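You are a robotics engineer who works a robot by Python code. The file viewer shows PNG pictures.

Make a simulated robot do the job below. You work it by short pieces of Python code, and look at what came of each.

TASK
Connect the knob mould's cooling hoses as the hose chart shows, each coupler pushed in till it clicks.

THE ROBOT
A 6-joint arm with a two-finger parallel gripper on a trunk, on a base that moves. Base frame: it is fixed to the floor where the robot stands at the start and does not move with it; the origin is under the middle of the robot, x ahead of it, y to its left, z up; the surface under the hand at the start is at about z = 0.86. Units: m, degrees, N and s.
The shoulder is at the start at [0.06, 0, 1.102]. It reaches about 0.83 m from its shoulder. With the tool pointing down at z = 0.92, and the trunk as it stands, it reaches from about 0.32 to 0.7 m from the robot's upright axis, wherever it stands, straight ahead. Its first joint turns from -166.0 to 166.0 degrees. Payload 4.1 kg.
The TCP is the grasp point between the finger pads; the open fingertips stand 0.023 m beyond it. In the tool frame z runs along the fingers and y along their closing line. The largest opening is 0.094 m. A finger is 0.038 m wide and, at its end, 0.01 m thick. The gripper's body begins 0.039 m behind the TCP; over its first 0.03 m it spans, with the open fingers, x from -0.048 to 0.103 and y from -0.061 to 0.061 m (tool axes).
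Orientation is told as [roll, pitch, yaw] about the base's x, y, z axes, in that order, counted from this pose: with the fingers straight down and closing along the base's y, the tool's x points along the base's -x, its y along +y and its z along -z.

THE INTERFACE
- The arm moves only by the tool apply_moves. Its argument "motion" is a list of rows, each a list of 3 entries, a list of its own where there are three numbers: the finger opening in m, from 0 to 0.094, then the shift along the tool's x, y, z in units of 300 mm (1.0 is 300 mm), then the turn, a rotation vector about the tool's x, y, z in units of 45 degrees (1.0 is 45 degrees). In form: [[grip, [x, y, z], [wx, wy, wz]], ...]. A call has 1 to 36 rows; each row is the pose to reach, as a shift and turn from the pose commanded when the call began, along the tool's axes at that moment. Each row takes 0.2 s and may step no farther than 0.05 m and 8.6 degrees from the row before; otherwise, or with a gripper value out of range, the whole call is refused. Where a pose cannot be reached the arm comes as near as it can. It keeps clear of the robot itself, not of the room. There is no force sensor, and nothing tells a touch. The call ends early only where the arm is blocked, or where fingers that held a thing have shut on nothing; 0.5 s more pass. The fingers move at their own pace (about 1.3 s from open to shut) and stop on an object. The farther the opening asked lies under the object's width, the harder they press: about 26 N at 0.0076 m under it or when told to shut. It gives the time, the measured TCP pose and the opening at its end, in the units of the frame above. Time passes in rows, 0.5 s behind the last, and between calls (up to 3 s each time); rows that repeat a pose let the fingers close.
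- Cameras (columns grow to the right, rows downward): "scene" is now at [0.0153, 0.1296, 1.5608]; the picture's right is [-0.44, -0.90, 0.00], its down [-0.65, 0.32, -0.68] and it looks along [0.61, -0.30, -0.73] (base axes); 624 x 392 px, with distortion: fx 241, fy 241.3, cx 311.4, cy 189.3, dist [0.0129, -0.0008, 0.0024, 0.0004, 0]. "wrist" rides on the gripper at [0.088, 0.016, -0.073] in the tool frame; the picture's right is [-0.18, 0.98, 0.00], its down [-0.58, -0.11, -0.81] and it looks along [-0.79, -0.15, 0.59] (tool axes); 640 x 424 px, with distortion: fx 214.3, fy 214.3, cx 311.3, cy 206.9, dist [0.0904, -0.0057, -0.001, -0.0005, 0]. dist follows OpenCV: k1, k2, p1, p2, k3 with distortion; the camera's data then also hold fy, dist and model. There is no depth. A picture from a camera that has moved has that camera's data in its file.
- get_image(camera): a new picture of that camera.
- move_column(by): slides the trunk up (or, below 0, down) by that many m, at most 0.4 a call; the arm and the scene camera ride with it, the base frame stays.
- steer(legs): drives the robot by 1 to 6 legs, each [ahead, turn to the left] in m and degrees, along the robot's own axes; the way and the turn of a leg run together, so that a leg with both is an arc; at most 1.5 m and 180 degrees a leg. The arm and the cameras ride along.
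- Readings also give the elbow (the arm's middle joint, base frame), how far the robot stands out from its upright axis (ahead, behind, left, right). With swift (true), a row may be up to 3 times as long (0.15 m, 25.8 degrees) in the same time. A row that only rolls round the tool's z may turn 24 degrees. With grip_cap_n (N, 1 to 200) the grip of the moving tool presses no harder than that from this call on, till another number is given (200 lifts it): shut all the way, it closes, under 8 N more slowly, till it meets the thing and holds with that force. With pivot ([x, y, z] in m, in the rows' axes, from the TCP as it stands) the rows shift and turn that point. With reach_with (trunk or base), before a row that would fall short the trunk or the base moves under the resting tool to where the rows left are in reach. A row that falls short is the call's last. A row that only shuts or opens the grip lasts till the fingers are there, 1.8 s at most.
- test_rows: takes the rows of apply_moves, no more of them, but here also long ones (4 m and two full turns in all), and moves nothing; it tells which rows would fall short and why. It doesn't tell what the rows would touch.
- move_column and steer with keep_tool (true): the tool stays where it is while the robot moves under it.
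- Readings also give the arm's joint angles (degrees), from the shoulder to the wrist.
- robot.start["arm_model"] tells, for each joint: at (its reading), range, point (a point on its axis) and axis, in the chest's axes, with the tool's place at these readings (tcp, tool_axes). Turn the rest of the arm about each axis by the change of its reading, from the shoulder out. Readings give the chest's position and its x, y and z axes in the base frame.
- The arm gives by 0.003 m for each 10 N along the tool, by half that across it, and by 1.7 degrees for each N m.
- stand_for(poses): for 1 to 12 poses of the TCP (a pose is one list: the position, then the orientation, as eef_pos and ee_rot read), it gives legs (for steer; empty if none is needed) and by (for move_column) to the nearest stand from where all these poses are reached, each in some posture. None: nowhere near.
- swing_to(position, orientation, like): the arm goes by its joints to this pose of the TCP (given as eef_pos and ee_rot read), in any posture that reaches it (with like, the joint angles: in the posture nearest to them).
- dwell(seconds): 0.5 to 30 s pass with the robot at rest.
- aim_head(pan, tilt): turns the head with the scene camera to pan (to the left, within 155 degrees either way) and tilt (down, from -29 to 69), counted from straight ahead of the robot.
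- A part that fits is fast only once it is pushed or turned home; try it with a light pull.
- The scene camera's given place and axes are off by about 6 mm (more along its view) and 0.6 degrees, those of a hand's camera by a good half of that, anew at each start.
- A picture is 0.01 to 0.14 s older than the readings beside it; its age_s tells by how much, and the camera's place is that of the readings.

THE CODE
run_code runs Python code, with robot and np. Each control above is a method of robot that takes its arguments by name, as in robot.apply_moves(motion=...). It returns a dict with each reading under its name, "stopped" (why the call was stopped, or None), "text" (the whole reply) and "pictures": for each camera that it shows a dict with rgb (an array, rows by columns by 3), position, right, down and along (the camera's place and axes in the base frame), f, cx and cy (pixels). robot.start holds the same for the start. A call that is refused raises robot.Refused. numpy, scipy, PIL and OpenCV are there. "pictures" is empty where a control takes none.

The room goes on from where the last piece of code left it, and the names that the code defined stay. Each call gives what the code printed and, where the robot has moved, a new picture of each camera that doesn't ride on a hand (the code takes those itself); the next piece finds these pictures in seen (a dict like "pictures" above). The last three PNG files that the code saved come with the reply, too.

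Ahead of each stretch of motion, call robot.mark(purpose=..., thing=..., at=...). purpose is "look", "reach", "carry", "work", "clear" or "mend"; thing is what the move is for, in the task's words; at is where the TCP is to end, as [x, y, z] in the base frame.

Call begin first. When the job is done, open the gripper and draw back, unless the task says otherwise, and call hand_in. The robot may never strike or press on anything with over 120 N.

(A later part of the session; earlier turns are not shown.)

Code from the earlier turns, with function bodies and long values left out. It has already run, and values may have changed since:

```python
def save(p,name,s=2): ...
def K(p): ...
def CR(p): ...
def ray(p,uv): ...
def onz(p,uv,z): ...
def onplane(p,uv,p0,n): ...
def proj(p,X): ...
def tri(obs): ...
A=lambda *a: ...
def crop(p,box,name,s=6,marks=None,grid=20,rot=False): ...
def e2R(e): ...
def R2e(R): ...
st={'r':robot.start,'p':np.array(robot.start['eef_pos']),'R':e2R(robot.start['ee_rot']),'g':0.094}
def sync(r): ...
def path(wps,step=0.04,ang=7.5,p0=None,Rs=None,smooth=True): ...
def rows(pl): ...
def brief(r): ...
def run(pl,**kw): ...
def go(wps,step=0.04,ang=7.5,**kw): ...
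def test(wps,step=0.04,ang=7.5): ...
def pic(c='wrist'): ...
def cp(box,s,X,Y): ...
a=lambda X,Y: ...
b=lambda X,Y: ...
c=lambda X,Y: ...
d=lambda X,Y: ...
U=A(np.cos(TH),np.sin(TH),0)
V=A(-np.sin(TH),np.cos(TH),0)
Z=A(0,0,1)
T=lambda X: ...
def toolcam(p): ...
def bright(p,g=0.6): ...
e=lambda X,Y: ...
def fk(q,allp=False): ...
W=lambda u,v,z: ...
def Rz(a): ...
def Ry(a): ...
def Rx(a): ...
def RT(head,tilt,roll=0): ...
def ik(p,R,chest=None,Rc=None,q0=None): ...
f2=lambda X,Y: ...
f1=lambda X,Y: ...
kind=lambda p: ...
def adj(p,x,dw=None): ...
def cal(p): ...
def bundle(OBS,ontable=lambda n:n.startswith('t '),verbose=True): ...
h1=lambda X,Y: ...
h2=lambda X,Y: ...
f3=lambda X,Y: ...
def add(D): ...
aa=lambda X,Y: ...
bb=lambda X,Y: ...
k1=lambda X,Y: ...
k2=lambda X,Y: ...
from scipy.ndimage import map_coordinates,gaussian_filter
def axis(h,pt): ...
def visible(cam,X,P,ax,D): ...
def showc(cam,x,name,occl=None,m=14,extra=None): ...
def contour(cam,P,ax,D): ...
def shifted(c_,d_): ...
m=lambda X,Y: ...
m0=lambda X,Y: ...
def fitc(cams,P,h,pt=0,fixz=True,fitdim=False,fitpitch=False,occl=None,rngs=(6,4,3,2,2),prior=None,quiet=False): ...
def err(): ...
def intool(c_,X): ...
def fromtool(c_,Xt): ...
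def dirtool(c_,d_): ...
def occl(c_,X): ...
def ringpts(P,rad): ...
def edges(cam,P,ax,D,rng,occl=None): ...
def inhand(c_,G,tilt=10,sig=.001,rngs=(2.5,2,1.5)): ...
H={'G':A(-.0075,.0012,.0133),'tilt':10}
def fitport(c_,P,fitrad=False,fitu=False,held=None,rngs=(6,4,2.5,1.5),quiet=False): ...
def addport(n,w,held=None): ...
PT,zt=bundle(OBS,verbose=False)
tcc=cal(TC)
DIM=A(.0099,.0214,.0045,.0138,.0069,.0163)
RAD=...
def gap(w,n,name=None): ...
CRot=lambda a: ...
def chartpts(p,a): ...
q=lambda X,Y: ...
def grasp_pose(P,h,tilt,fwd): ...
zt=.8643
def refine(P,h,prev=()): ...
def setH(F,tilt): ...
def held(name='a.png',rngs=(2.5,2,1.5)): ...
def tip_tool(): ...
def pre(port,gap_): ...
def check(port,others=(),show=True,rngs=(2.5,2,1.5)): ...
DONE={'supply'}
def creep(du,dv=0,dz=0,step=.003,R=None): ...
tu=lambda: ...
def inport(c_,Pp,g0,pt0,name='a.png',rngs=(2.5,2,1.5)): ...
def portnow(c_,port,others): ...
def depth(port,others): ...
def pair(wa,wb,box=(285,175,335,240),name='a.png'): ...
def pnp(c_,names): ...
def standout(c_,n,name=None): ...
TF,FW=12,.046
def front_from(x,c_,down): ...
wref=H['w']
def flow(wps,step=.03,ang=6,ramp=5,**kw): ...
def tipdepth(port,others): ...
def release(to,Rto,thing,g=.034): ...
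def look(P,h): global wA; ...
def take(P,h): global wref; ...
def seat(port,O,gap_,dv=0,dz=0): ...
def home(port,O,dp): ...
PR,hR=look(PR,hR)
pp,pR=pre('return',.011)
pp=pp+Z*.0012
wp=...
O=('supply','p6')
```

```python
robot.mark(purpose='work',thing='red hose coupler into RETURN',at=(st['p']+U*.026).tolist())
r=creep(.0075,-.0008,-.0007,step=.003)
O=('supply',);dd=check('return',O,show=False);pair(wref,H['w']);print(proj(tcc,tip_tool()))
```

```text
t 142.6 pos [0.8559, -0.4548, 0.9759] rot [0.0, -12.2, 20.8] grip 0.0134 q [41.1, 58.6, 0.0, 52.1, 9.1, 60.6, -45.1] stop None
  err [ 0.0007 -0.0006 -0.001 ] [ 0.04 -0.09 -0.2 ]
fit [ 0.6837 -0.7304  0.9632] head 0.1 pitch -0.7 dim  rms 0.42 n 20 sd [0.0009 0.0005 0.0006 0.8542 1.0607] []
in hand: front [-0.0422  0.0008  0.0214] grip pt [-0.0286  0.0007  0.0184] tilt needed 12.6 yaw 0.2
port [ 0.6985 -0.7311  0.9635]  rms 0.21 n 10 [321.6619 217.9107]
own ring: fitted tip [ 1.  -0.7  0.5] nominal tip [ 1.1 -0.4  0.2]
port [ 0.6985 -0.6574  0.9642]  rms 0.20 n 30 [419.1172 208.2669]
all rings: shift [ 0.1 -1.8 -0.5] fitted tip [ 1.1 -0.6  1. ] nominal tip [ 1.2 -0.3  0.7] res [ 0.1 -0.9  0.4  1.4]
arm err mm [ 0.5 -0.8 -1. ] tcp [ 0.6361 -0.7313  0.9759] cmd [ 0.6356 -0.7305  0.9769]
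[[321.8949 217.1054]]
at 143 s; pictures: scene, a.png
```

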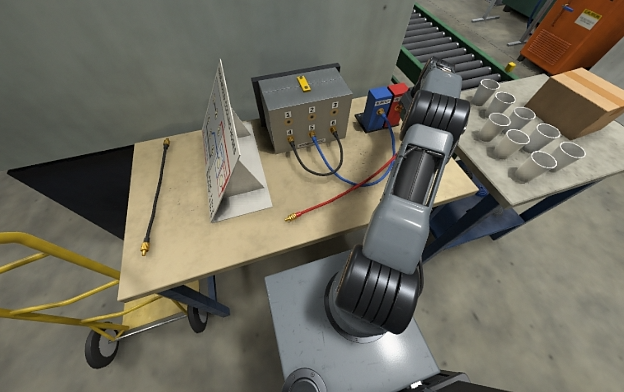

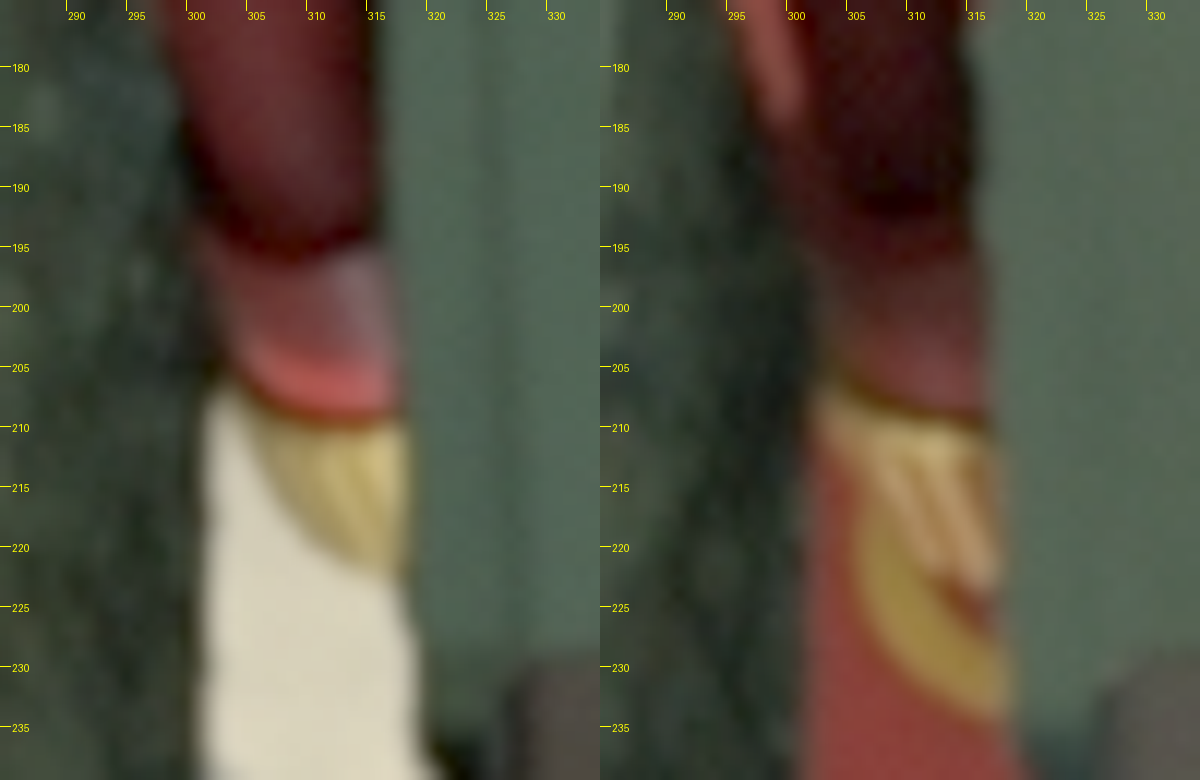

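```python
UH=.6543
def seat(port,O,dv=0,dz=0):
    creep(max(.002,.645-st['p']@U),dv,dz,step=.0027);tipdepth(port,O)
    if tu()<.641: print('not entered?');return False
    creep(UH+.006-st['p']@U,step=.003);tipdepth(port,O)
    for i in range(3):
        e=-err()@U;u0=tu()
        if e>.0085: break
        creep(min(.0025,.0098-e),step=.003);tipdepth(port,O)
        if tu()-u0<.001 and tu()>UH-.0015: break
    wa=H['w']
    if tu()<UH-.0015: print('not home');return False
    u1=tu();creep(err()@U-.004,step=.007);tipdepth(port,O);pair(wa,H['w']);print('pull moved %.1f mm'%((u1-tu())*1e3));return u1-tu()<.001
print(seat('return',O,0,.0003))
```

```text
t 143.8 pos [0.8638, -0.4519, 0.9753] rot [0.2, -12.0, 21.1] grip 0.0134 q [40.7, 60.7, 0.0, 48.2, 8.9, 62.5, -44.5] stop None
  err [-0.0001 -0.0011 -0.0019] [0.15 0.16 0.14]
   depth 5.3  dv 0.1 dz 0.9 arm err [-0.5 -0.9 -1.9] tcp u 0.6445 cmd u 0.6450
t 145.3 pos [0.8723, -0.4479, 0.9769] rot [0.3, -11.2, 20.9] grip 0.0137 q [39.9, 63.9, 0.0, 42.0, 8.1, 65.8, -42.8] stop None
  err [-0.0059 -0.0025 -0.0003] [-0.05  0.95 -0.04]
   depth 15.2  dv 0.1 dz 1.5 arm err [-6.5 -0.3 -0.3] tcp u 0.6538 cmd u 0.6603
t 145.9 pos [0.8724, -0.4479, 0.9771] rot [0.3, -11.1, 21.0] grip 0.0136 q [39.8, 64.7, 0.0, 40.7, 7.9, 66.8, -42.6] stop None
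  err [-0.0082 -0.0034 -0.0001] [-0.08  1.04  0.06]
   depth 15.3  dv -0.0 dz 1.6 arm err [-8.9 -0.3 -0.1] tcp u 0.6539 cmd u 0.6628
t 146.6 pos [0.8718, -0.4475, 0.9765] rot [-0.2, -12.4, 20.9] grip 0.0136 q [40.2, 61.8, 0.0, 46.1, 8.8, 62.8, -43.5] stop None
  err [ 0.0032  0.0016 -0.0007] [-0.08 -0.35 -0.14]
   depth 13.7  dv 0.3 dz 0.3 arm err [ 3.6  0.3 -0.7] tcp u 0.6535 cmd u 0.6499
pull moved 0.4 mm
True
at 147 s; pictures: scene, a.png
```

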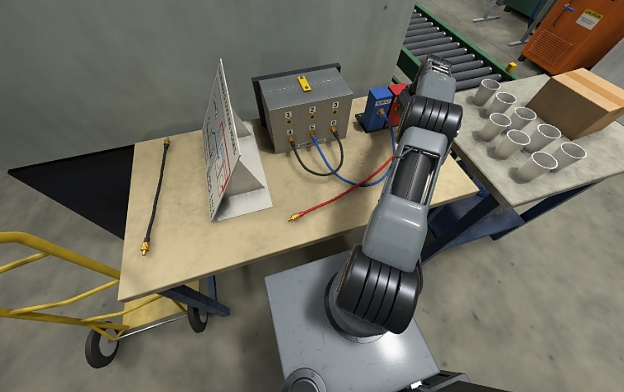

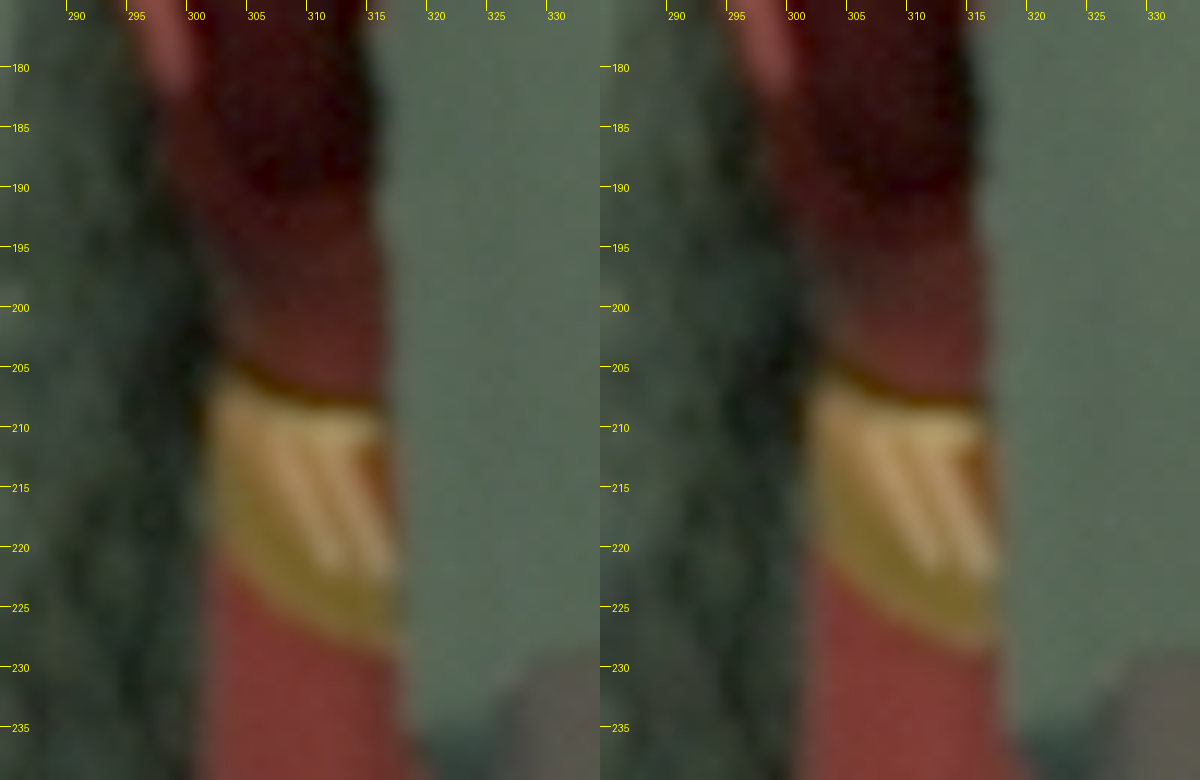

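```python
r=release(W(.635,-.66,1.08),RT(10,12),'red hose coupler in RETURN');DONE.add('return')
def standout(c_,n,name=None):
    P=PT[n];o=c_['position']-P;e1=o-U*(o@U);e1/=np.linalg.norm(e1);e2=np.cross(U,e1);ss=np.arange(.012,.036,.0001);im=c_['rgb'].astype(float);out=[]
    for t in np.radians([-30,-15,0,15,30]):
        uv=proj(c_,P-ss[:,None]*U+.007*(np.cos(t)*e1+np.sin(t)*e2));pr=np.stack([map_coordinates(im[...,k],[uv[:,1],uv[:,0]],order=1) for k in range(3)],-1)
        y=pr[:,1]-pr[:,2];g=gaussian_filter(y,6,order=1,mode='nearest');out.append(ss[g.argmin()])
    print(n,'shoulder stands out mm',np.round(np.array(out)*1e3,1),'median %.1f'%(np.median(out)*1e3))
    if name: showc(bright(c_),np.r_[P,0,0,DIM],name,lambda c,X:(X-P)@U>.0005,m=12,extra=ringpts(P,RAD)[0][:36])
w=pic();c_=pnp(cal(w),['p2','p3','supply','return']);standout(c_,'supply');standout(c_,'return','a.png');save(w,'c.png',2)
s=pic('scene');cs=cal(s);x=fitc([cs],onz(cs,(292,218.5),zt+.01),105,rngs=(3,2,1.5,1));PR,hR=x[:3],x[3];showc(cs,x,'b.png')
gp,gR=grasp_pose(PR,hR,TF,FW)
wp=[(W(.50,-.42,1.06),RT(65,12),.034),(gp+Z*.10,gR,.034),(gp+Z*.05,gR,.034)];test(wp+[(gp,gR,.03)]);print(ik(gp,gR))
```

```text
t 148.9 pos [0.8297, -0.3901, 1.0766] rot [-0.2, -11.8, 31.1] grip 0.0348 q [36.3, 42.8, 0.0, 62.8, 9.2, 66.4, -49.6] stop None
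  err [ 0.0004 -0.0015 -0.0034] [-0.27  0.07  0.06]
pnp [ 0.5  0.2 -0.5 -0.   0.2 -0.9] res 1.0
supply shoulder stands out mm [20.7 20.7 20.8 20.8 20.6] median 20.7
return shoulder stands out mm [21.2 21.3 21.4 21.6 21.6] median 21.4
a.png box (201, 81, 261, 154) scale 12
fit [ 0.4211 -0.2384  0.8743] head 103.4 pitch -0.0 dim  rms 0.35 n 83 sd [0.0006 0.0005 0.     1.6949 0.001 ] []
b.png box (272, 197, 316, 235) scale 20
every row is in reach
(array([  -1.6,   25.3,    0. ,  137.2,   31.2,   23.1, -131.4]), 0.0)
at 149 s; pictures: scene, a.png, c.png, b.png
```

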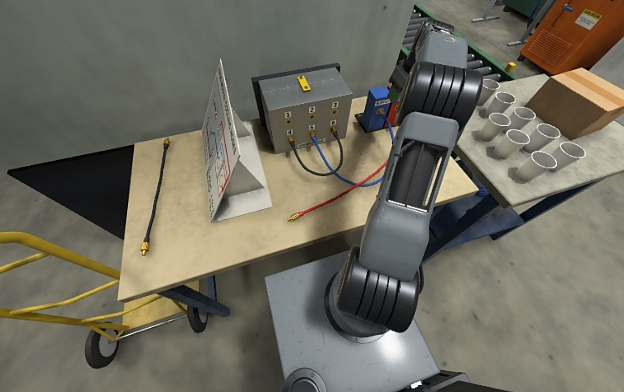

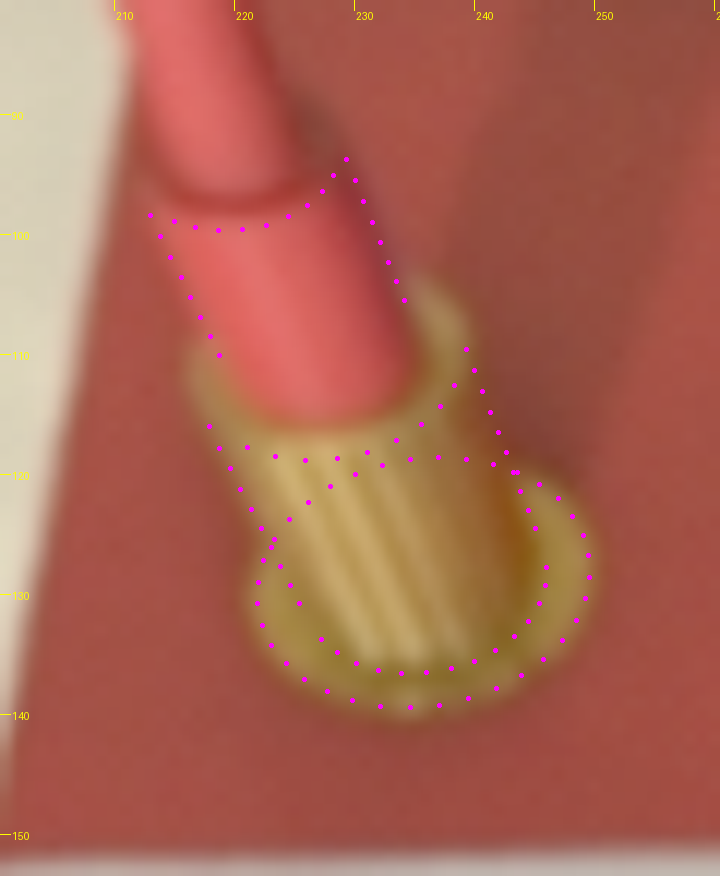

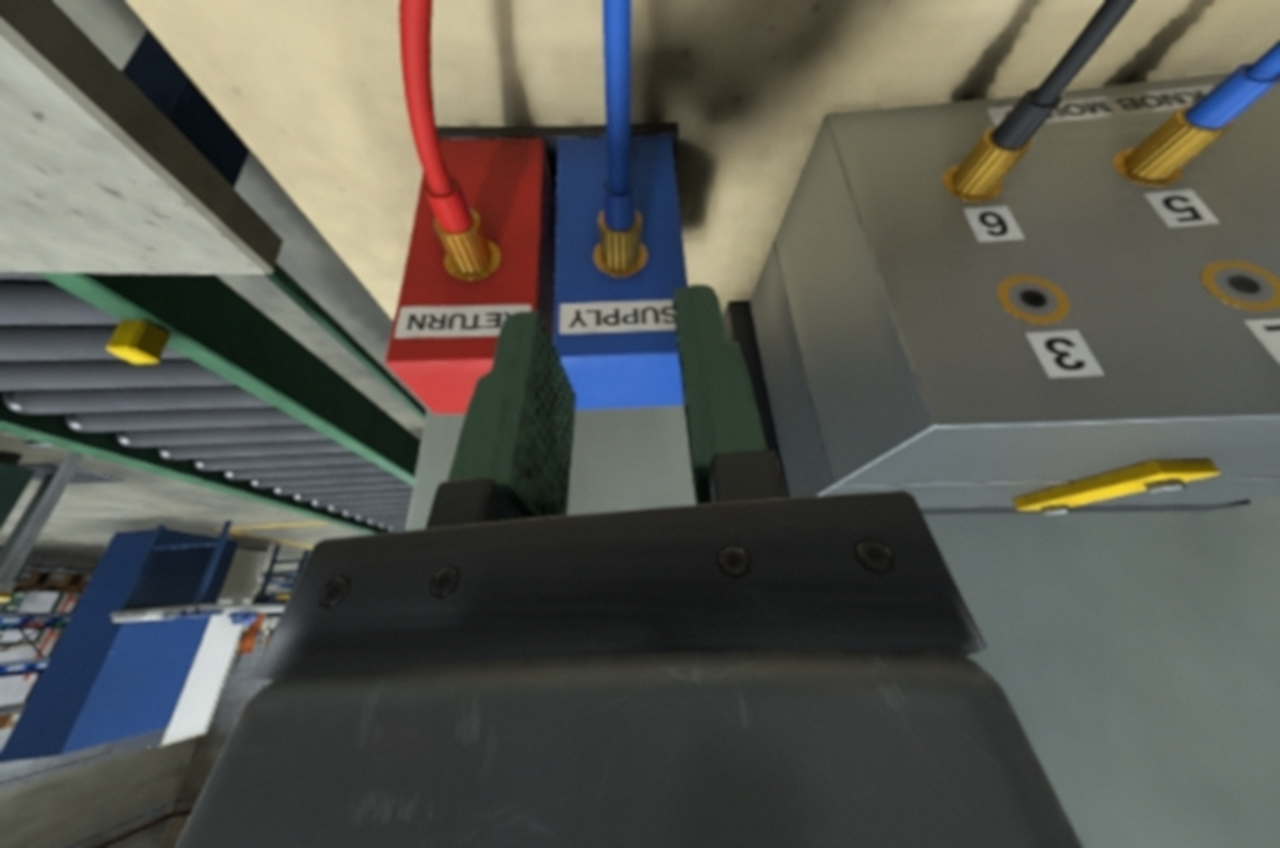

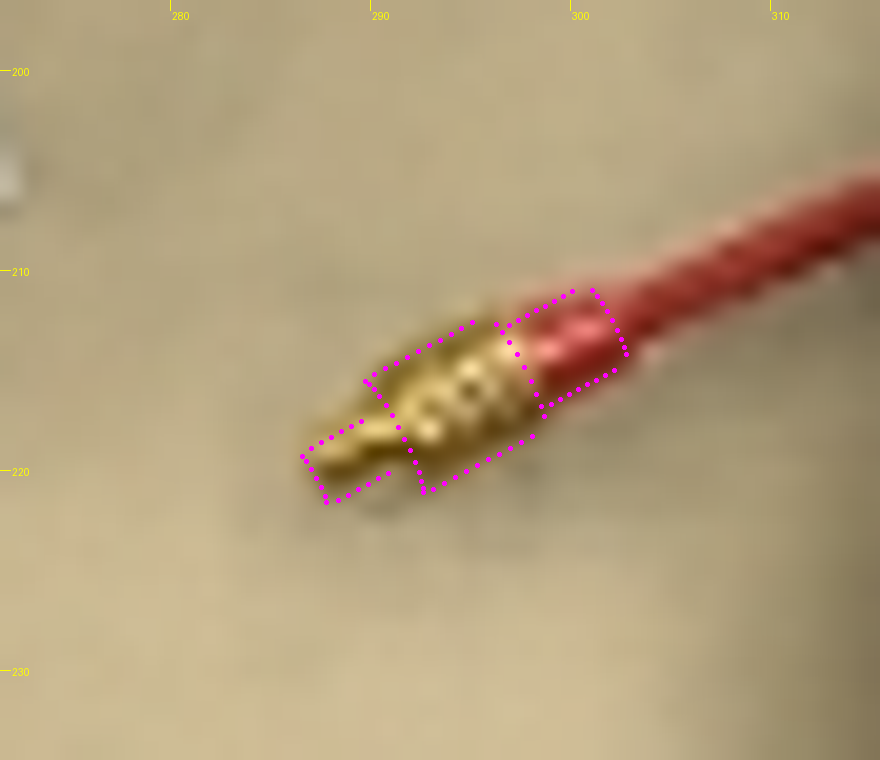

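```python
robot.mark(purpose='reach',thing='red hose, free coupler',at=gp.tolist())
r=go(wp)
P1,h1_=look(PR,hR)
if np.linalg.norm(P1-PR)<.006 and abs(h1_-hR)<5: take(P1,h1_)
```

```text
t 152.3 pos [0.5037, -0.1104, 0.9345] rot [-0.2, -11.6, 124.5] grip 0.0348 q [-1.6, 15.5, 0.0, 138.3, 22.9, 30.5, -122.2] stop None
  err [-0.0008 -0.0008 -0.0016] [-0.22 -0.39  0.07]
fit [ 0.4209 -0.2394  0.8743] head 99.5 pitch -0.0 dim  rms 0.37 n 77 sd [0.0002 0.0002 0.     0.4168 0.001 ] []
fit [ 0.4209 -0.2392  0.8741] head 99.5 pitch -0.0 dim  rms 0.37 n 77 sd [0.0005 0.0009 0.0009 0.4199 0.001 ] []
fit [ 0.4209 -0.2395  0.8743] head 99.5 pitch -0.2 dim  rms 0.38 n 77 sd [0.0002 0.0003 0.     0.4189 0.5339] []
a.png box (284, 110, 339, 186) scale 11
t 153.4 pos [0.503, -0.1113, 0.8862] rot [0.3, -11.8, 120.7] grip 0.0307 q [-1.4, 24.7, 0.0, 138.0, 32.1, 22.4, -128.6] stop None
  err [ 0.0004  0.0005 -0.0008] [-0.32  0.15  0.26]
fit [ 0.4205 -0.2408  0.8743] head 99.2 pitch -0.0 dim  rms 0.43 n 71 sd [0.0002 0.0003 0.     0.4352 0.001 ] []
fit [ 0.4204 -0.2391  0.8735] head 99.4 pitch 0.0 dim  rms 0.35 n 148 sd [0.0004 0.0009 0.0004 0.3025 0.001 ] [0.0004 0.0003 0.0004]
a.png box (261, 142, 373, 261) scale 7
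   fwd 43.4 side 0.8 down 12.3 in tool [-0.04    0.0012  0.0209]
   fwd 45.2 side 0.5 down 13.1 in tool [-0.0416  0.001   0.022 ]
tcp [ 0.4297 -0.2842  0.8862] head 99.50123746706923
F [-0.0401  0.0012  0.021 ] fwd 43.6 down 12.3
at 153 s; pictures: scene, b.png, a.png
```

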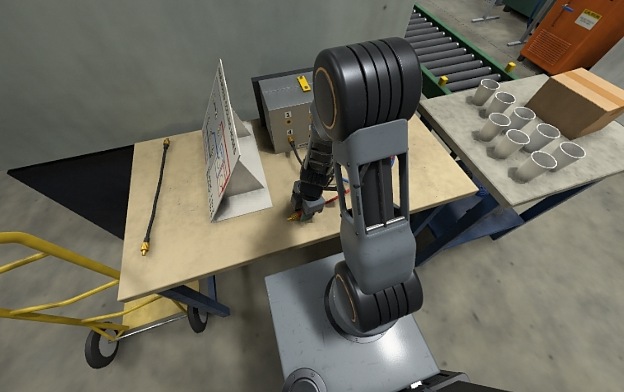

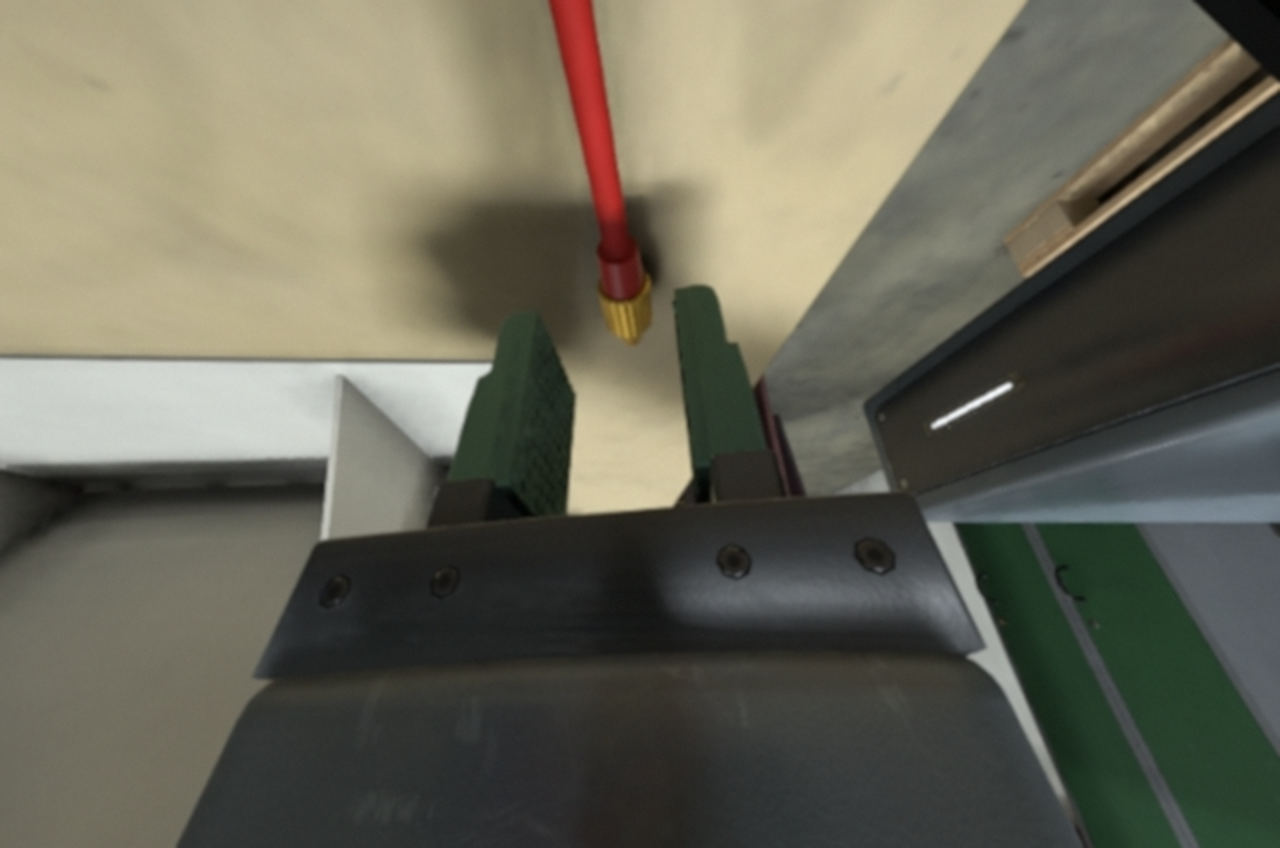

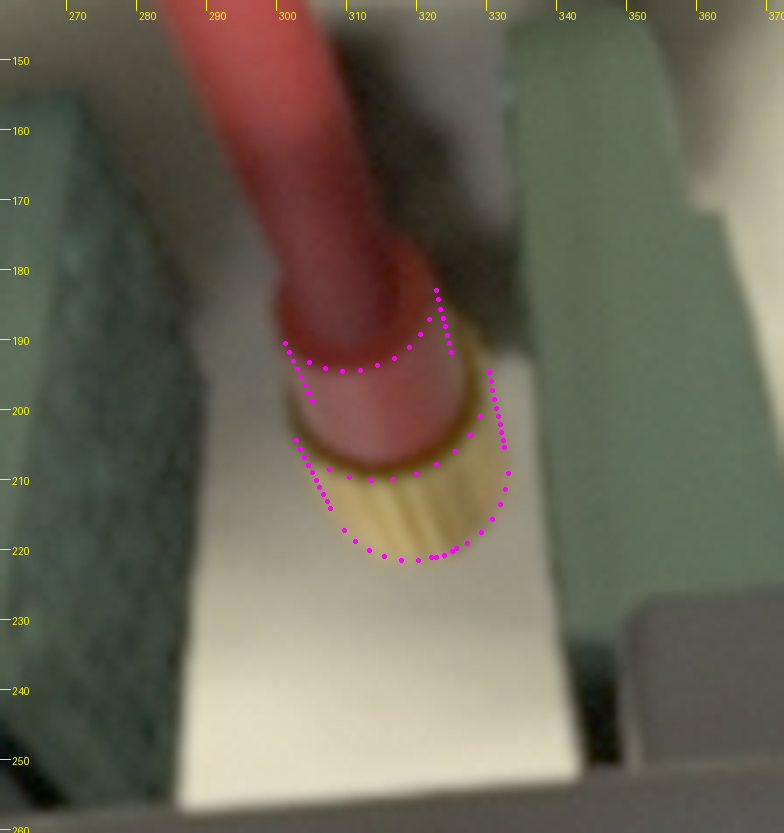

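```python
p=st['p']-axis(h1_,0)*.002
r=run([(p,st['R'],.03),(p,st['R'],0)])
H['G']=A(-.0288,.0005,.0185);H['tilt']=12;x=held();wref=H['w']
```

```text
t 154.4 pos [0.5037, -0.1128, 0.8862] rot [0.3, -11.8, 120.7] grip 0.0136 q [-1.1, 24.6, 0.0, 138.2, 32.1, 22.4, -129.0] stop None
  err [ 0.0001  0.0007 -0.0008] [-0.32  0.15  0.26]
fit [ 0.4196 -0.2392  0.8747] head 99.6 pitch -0.5 dim  rms 0.14 n 21 sd [0.0005 0.0008 0.0005 0.7919 0.8741] []
in hand: front [-0.0422  0.0005  0.0219] grip pt [-0.0285  0.0005  0.0189] tilt needed 12.2 yaw -0.0
a.png box (280, 164, 352, 242) scale 11
at 154 s; pictures: scene, a.png
```

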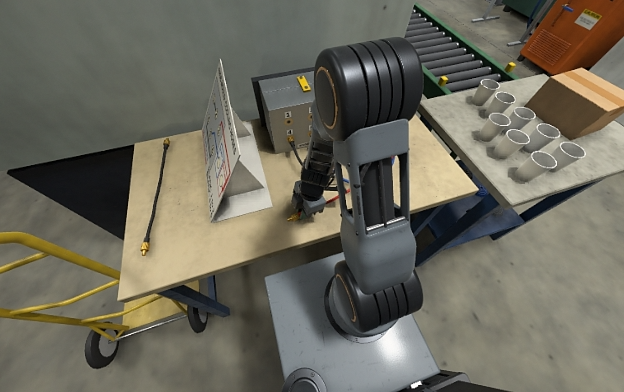

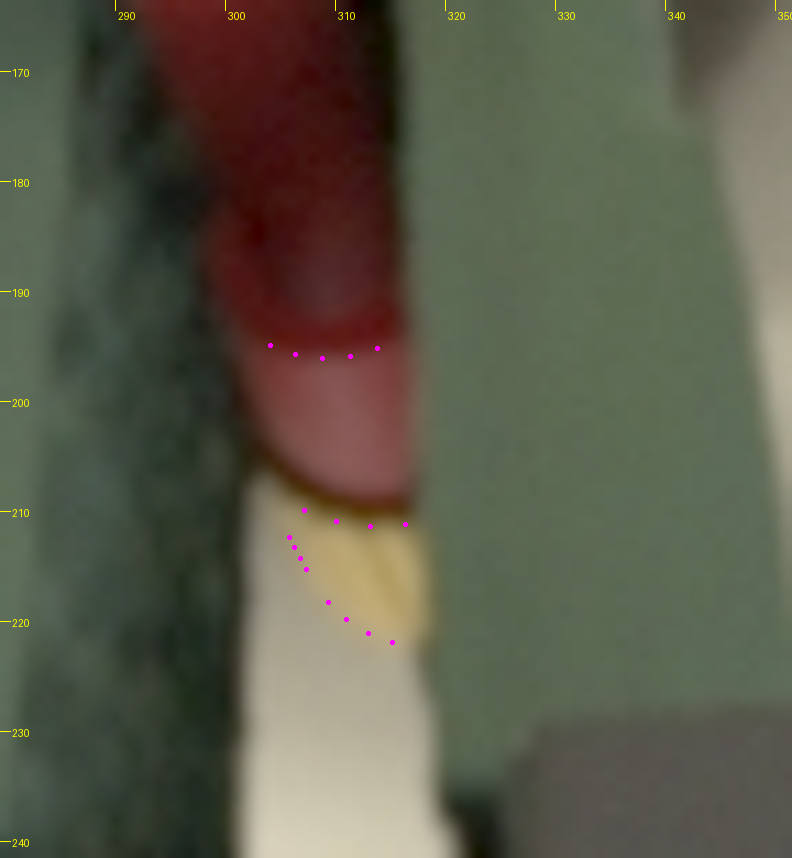

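```python
H['G']=A(-.0284,.0005,.0188);H['tilt']=12
pp,pR=pre('p3',.010);pp=pp+Z*.001+V*.0005
robot.mark(purpose='carry',thing='red hose coupler to port 3',at=pp.tolist())
wp=[(st['p']+Z*.04+U*.008-V*.012,RT(95,12),0),(W(.50,-.38,1.01),RT(55,12),0),(W(.565,-.455,1.02),RT(15,12),0),(W(.603,-.473,1.018),RT(1,12),0),(pp,pR,0)];test(wp)
r=flow(wp,step=.032,ang=7.5,ramp=3)
O=('p1','p2');dd=check('p3',O);pair(wref,H['w'],name='c.png');save(H['w'],'b.png',2)
```

```text
every row is in reach
t 158.5 pos [0.7567, -0.2172, 1.0163] rot [-0.1, -12.2, 21.1] grip 0.0136 q [18.1, 28.8, 0.0, 97.1, 5.5, 42.6, -22.0] stop None
  err [-0.0003 -0.0003 -0.0022] [-0.02 -0.22  0.08]
fit [ 0.6756 -0.4735  1.0023] head 0.6 pitch -1.6 dim  rms 0.51 n 21 sd [0.0009 0.0005 0.0006 0.8577 1.0552] []
in hand: front [-0.0418  0.0008  0.0227] grip pt [-0.0282  0.0007  0.0194] tilt needed 13.8 yaw 0.4
port [ 0.6985 -0.4722  1.0043]  rms 0.25 n 11 [325.1565 221.3258]
own ring: fitted tip [9.1 1.2 2.4] nominal tip [9.  1.5 1. ]
port [ 0.6985 -0.3128  1.0041]  rms 0.14 n 108 [558.8141 197.9453]
port [ 0.6985 -0.3927  1.0041]  rms 0.13 n 108 [426.8024 210.7645]
all rings: shift [-0.6  1.3 -0.7] fitted tip [8.6 0.8 2.4] nominal tip [8.5 1.2 1. ] res [-0.2 -0.   0.5  0.3 -1.1 -0.4]
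arm err mm [-0.4 -0.2 -2.2] tcp [ 0.6286 -0.474   1.0163] cmd [ 0.629  -0.4738  1.0185]
a.png box (286, 169, 346, 247) scale 11
at 158 s; pictures: scene, a.png, c.png, b.png
```

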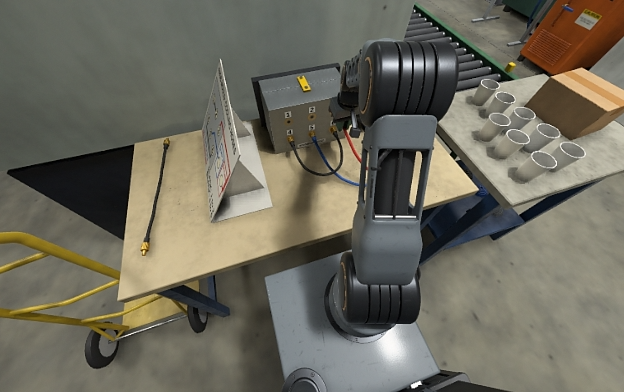

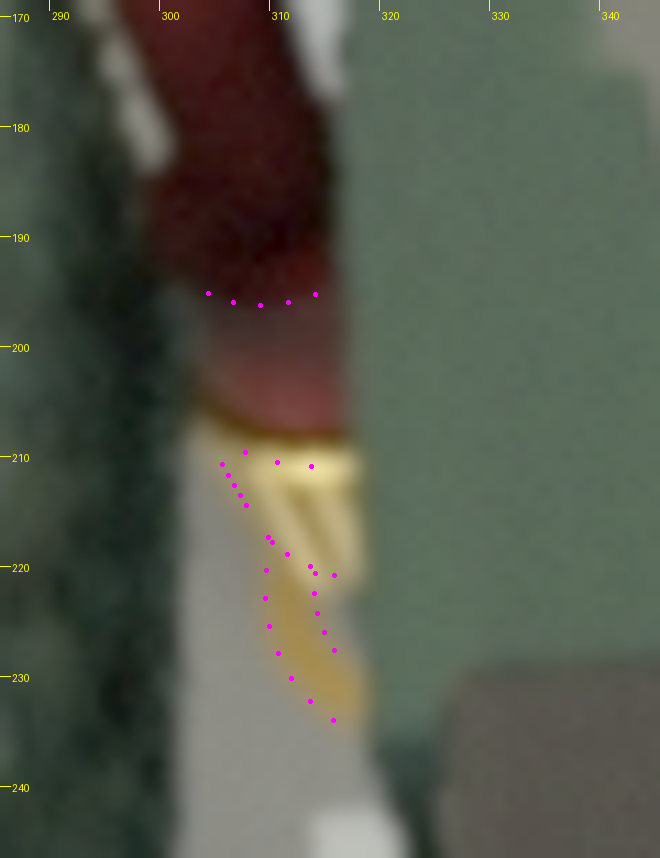

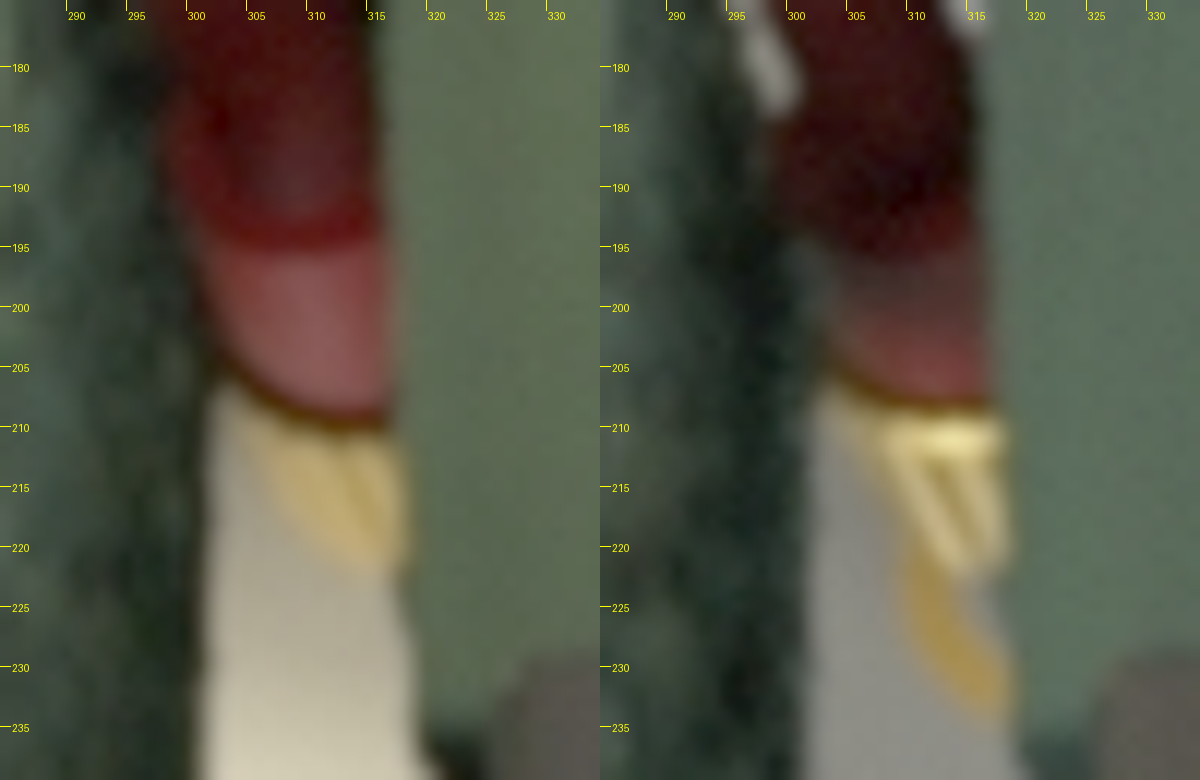

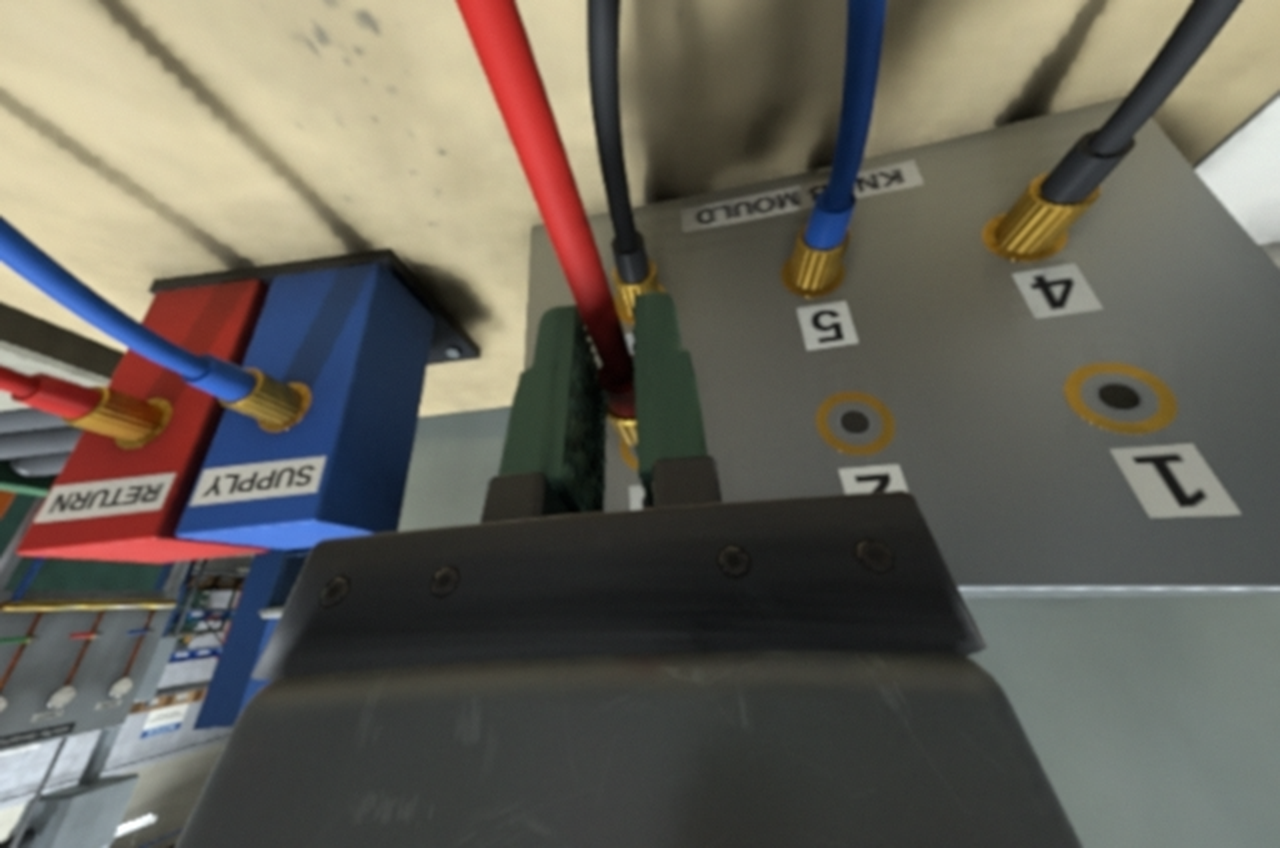

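```python
robot.mark(purpose='work',thing='red hose coupler into port 3',at=(st['p']+U*.025).tolist())
r=creep(.0055,.0011,.001,step=.003)
dd=check('p3',O,show=False);t_=T(dd)
if np.hypot(t_[1],t_[2])<.0009: print(seat('p3',O,t_[1]*.7,t_[2]*.7))
```

```text
t 159.2 pos [0.761, -0.2135, 1.0194] rot [-0.1, -12.2, 21.2] grip 0.0136 q [17.5, 29.4, 0.0, 95.7, 5.3, 43.4, -21.3] stop None
  err [-0.0008  0.0004 -0.0001] [-0.02 -0.22  0.18]
fit [ 0.681  -0.4705  1.0054] head 0.6 pitch -1.9 dim  rms 0.52 n 21 sd [0.0009 0.0005 0.0007 0.864  1.0921] []
in hand: front [-0.0418  0.001   0.0228] grip pt [-0.0282  0.0008  0.0195] tilt needed 13.9 yaw 0.5
port [ 0.6985 -0.4735  1.0039]  rms 0.10 n 11 [319.0965 215.5918]
own ring: fitted tip [ 3.7 -3.2 -1.1] nominal tip [ 3.6 -2.7 -2.7]
port [ 0.6985 -0.3124  1.0046]  rms 0.15 n 108 [559.1863 191.0144]
port [ 0.6985 -0.3926  1.0044]  rms 0.10 n 108 [424.0669 204.9694]
all rings: shift [-1.5  1.   0.1] fitted tip [ 2.2 -2.5  0.1] nominal tip [ 2.2 -2.  -1.5] res [ 0.1 -0.8 -0.8  0.5  1.7  1.4]
arm err mm [-0.6  0.7 -0.1] tcp [ 0.6339 -0.472   1.0194] cmd [ 0.6345 -0.4727  1.0195]
at 159 s; pictures: scene
```

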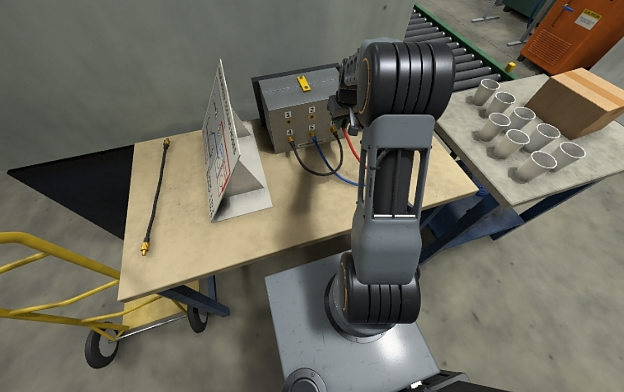

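```python
dd=check('p3',O,show=False);t_=T(dd)
r=creep(.0003,t_[1]*.8,t_[2]*.7)
dd=check('p3',O,show=False);t_=T(dd)
if np.hypot(t_[1],t_[2])<.0009: print(seat('p3',O,t_[1]*.7,t_[2]*.7))
```

```text
fit [ 0.681  -0.4706  1.0056] head 0.4 pitch -1.9 dim  rms 0.50 n 21 sd [0.0009 0.0005 0.0007 0.8531 1.0852] []
in hand: front [-0.0418  0.0008  0.0227] grip pt [-0.0282  0.0007  0.0193] tilt needed 13.9 yaw 0.3
port [ 0.6985 -0.4735  1.004 ]  rms 0.14 n 11 [319.1689 215.6516]
own ring: fitted tip [ 3.7 -3.  -1.1] nominal tip [ 3.6 -2.6 -2.6]
port [ 0.6985 -0.3124  1.0046]  rms 0.14 n 108 [559.2039 191.0203]
port [ 0.6985 -0.3926  1.0044]  rms 0.11 n 108 [424.0773 204.9691]
all rings: shift [-1.4  1.   0.1] fitted tip [ 2.3 -2.3 -0. ] nominal tip [ 2.2 -1.9 -1.5] res [ 0.1 -0.8 -0.7  0.5  1.6  1.3]
arm err mm [-0.6  0.7 -0.1] tcp [ 0.6339 -0.472   1.0194] cmd [ 0.6345 -0.4727  1.0195]
t 159.7 pos [0.7626, -0.2154, 1.0178] rot [-0.1, -12.2, 21.2] grip 0.0136 q [17.7, 29.7, 0.0, 95.5, 5.4, 43.3, -21.6] stop None
  err [-0.     -0.0001 -0.0006] [-0.02 -0.22  0.18]
fit [ 0.6825 -0.4729  1.0048] head 0.6 pitch -1.7 dim  rms 0.52 n 21 sd [0.0009 0.0005 0.0007 0.8609 1.0893] []
in hand: front [-0.0418  0.001   0.0228] grip pt [-0.0282  0.0009  0.0195] tilt needed 13.9 yaw 0.5
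port [ 0.6985 -0.4725  1.0057]  rms 0.16 n 11 [323.2232 217.1364]
own ring: fitted tip [2.2 0.3 1.3] nominal tip [ 2.2  0.8 -0.3]
port [ 0.6985 -0.3133  1.0058]  rms 0.14 n 108 [565.9431 192.2074]
port [ 0.6985 -0.393   1.0057]  rms 0.13 n 108 [428.3747 206.1756]
all rings: shift [-0.2  1.1  0.9] fitted tip [2.  0.1 1.5] nominal tip [ 2.   0.7 -0.1] res [-0.2 -0.4  0.3  0.3 -0.5  0.3]
arm err mm [-0.1 -0.1 -0.6] tcp [ 0.6348 -0.4744  1.0178] cmd [ 0.6348 -0.4742  1.0184]
t 161.0 pos [0.772, -0.2133, 1.0163] rot [0.0, -11.8, 21.3] grip 0.0136 q [17.3, 31.3, 0.0, 93.0, 5.0, 44.5, -20.9] stop None
  err [ 0.0001 -0.0022 -0.002 ] [-0.07  0.19  0.3 ]
   depth 6.9  dv 0.2 dz 0.9 arm err [-0.7 -2.  -2. ] tcp u 0.6443 cmd u 0.6450
t 162.7 pos [0.7808, -0.2098, 1.017] rot [0.1, -11.1, 21.1] grip 0.0137 q [16.9, 33.5, 0.0, 89.4, 4.7, 46.7, -20.3] stop None
  err [-0.0054 -0.0041 -0.0013] [-0.23  0.88  0.12]
   depth 15.7  dv 0.0 dz 1.3 arm err [-6.5 -1.9 -1.3] tcp u 0.6538 cmd u 0.6603
t 163.0 pos [0.7809, -0.2098, 1.0171] rot [0.2, -11.0, 21.1] grip 0.0137 q [16.9, 33.7, 0.0, 89.2, 4.6, 46.9, -20.2] stop None
  err [-0.0077 -0.005  -0.0012] [-0.18  1.    0.14]
   depth 15.6  dv 0.0 dz 1.5 arm err [-9.  -2.  -1.2] tcp u 0.6538 cmd u 0.6628
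t 163.8 pos [0.778, -0.2081, 1.0169] rot [-0.2, -12.5, 21.1] grip 0.0137 q [17.1, 32.1, 0.0, 91.8, 5.1, 44.1, -20.6] stop None
  err [ 0.0015  0.0013 -0.0014] [-0.   -0.54  0.06]
   depth 16.3  dv -0.3 dz 1.2 arm err [ 1.9  0.7 -1.4] tcp u 0.6517 cmd u 0.6498
pull moved 2.1 mm
False
at 164 s; pictures: scene, a.png
```

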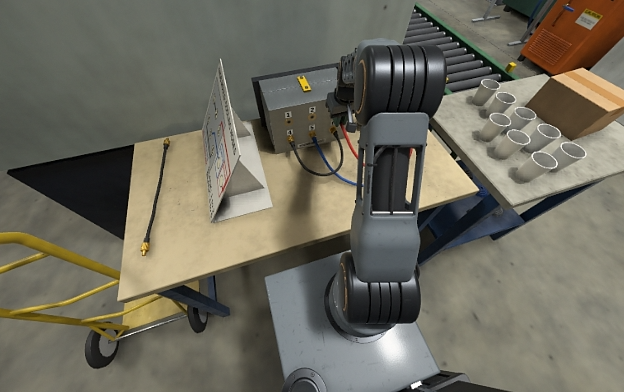

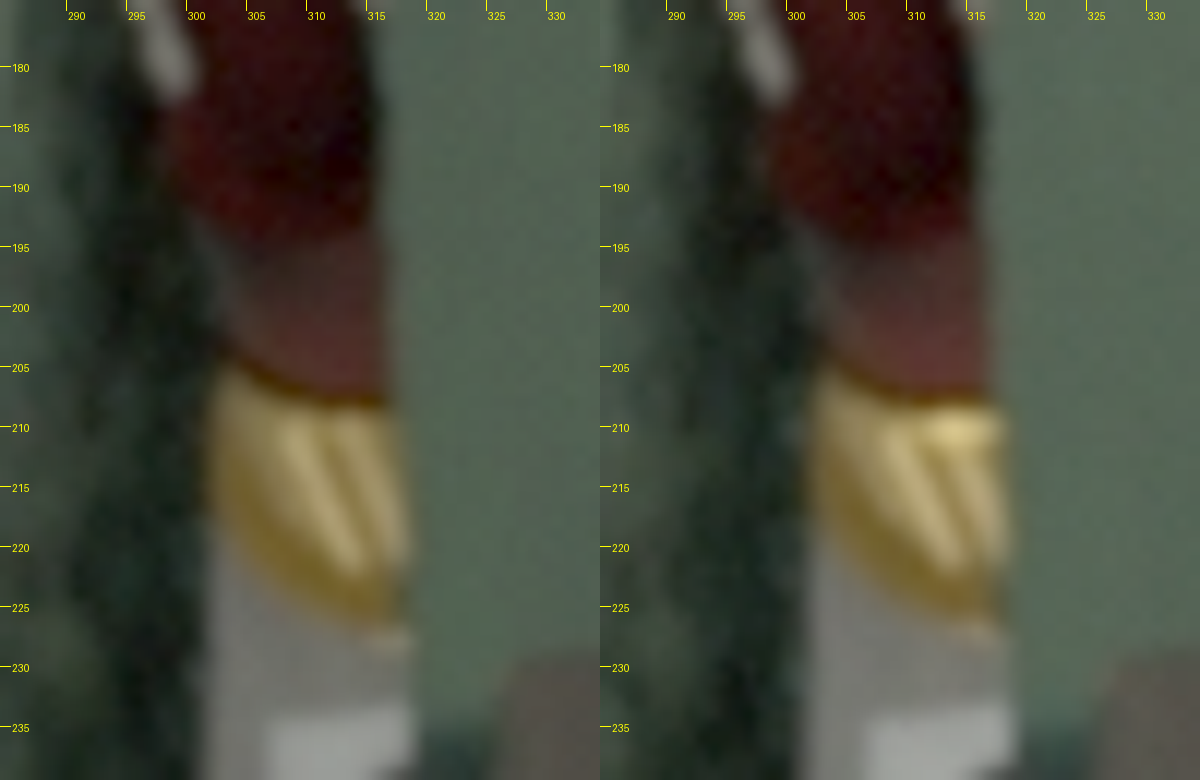

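```python
import inspect
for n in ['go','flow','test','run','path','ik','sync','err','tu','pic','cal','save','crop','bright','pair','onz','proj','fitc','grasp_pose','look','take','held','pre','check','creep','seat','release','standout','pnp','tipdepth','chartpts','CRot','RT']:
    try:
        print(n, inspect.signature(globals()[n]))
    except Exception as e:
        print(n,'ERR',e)
print(T(st['p']), st['r']['text'][:600])
w=pic('wrist'); s=pic('scene')
print(type(w), list(w.keys()) if isinstance(w,dict) else None)
print(DONE, H.keys())
try:
    print(tipdepth('p3',('p1','p2')))
except Exception as e:
    print('ERR',e)
```

```text
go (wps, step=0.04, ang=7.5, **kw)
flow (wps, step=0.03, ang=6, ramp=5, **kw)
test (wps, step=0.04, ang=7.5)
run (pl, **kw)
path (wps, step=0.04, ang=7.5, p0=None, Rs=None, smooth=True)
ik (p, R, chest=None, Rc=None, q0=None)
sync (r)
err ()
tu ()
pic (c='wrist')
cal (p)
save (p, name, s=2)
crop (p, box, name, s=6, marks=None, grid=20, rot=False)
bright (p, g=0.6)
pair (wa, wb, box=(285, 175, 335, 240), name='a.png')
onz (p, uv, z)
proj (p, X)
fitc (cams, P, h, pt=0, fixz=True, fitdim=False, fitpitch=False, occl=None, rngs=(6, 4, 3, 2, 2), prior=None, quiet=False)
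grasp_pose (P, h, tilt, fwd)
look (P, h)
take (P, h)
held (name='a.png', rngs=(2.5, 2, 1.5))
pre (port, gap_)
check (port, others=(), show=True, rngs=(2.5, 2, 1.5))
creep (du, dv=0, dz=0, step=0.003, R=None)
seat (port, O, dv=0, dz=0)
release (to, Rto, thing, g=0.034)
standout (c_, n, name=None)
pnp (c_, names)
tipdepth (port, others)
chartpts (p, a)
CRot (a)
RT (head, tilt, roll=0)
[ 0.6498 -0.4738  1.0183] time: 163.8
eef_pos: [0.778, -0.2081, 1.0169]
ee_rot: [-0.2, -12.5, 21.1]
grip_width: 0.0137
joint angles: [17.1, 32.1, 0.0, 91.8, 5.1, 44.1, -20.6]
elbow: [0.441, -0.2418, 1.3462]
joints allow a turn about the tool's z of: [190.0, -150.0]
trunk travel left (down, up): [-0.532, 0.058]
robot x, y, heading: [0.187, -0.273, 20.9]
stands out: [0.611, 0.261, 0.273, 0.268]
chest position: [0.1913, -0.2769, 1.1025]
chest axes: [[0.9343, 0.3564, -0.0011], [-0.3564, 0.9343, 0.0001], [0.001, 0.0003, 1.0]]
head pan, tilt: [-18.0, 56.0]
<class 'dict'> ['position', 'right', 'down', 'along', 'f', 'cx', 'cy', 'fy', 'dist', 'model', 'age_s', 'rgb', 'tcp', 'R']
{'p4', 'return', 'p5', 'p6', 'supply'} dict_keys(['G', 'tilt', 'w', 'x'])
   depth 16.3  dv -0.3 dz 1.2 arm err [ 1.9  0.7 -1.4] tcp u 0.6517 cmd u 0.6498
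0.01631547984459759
at 164 s; pictures: none, as the robot has not moved
```

```python
save(w,'a.png',2)
c_=pnp(cal(w),['p1','p2'])
print(standout(c_,'p3'))
save(s,'b.png',2)
```

```text
pnp [ 0.9 -1.   0.3 -0.5 -0.3 -0.1] res 0.4
p3 shoulder stands out mm [31.9 31.9 21.3 20.2 19.8] median 21.3
None
at 164 s; pictures: a.png, b.png
```

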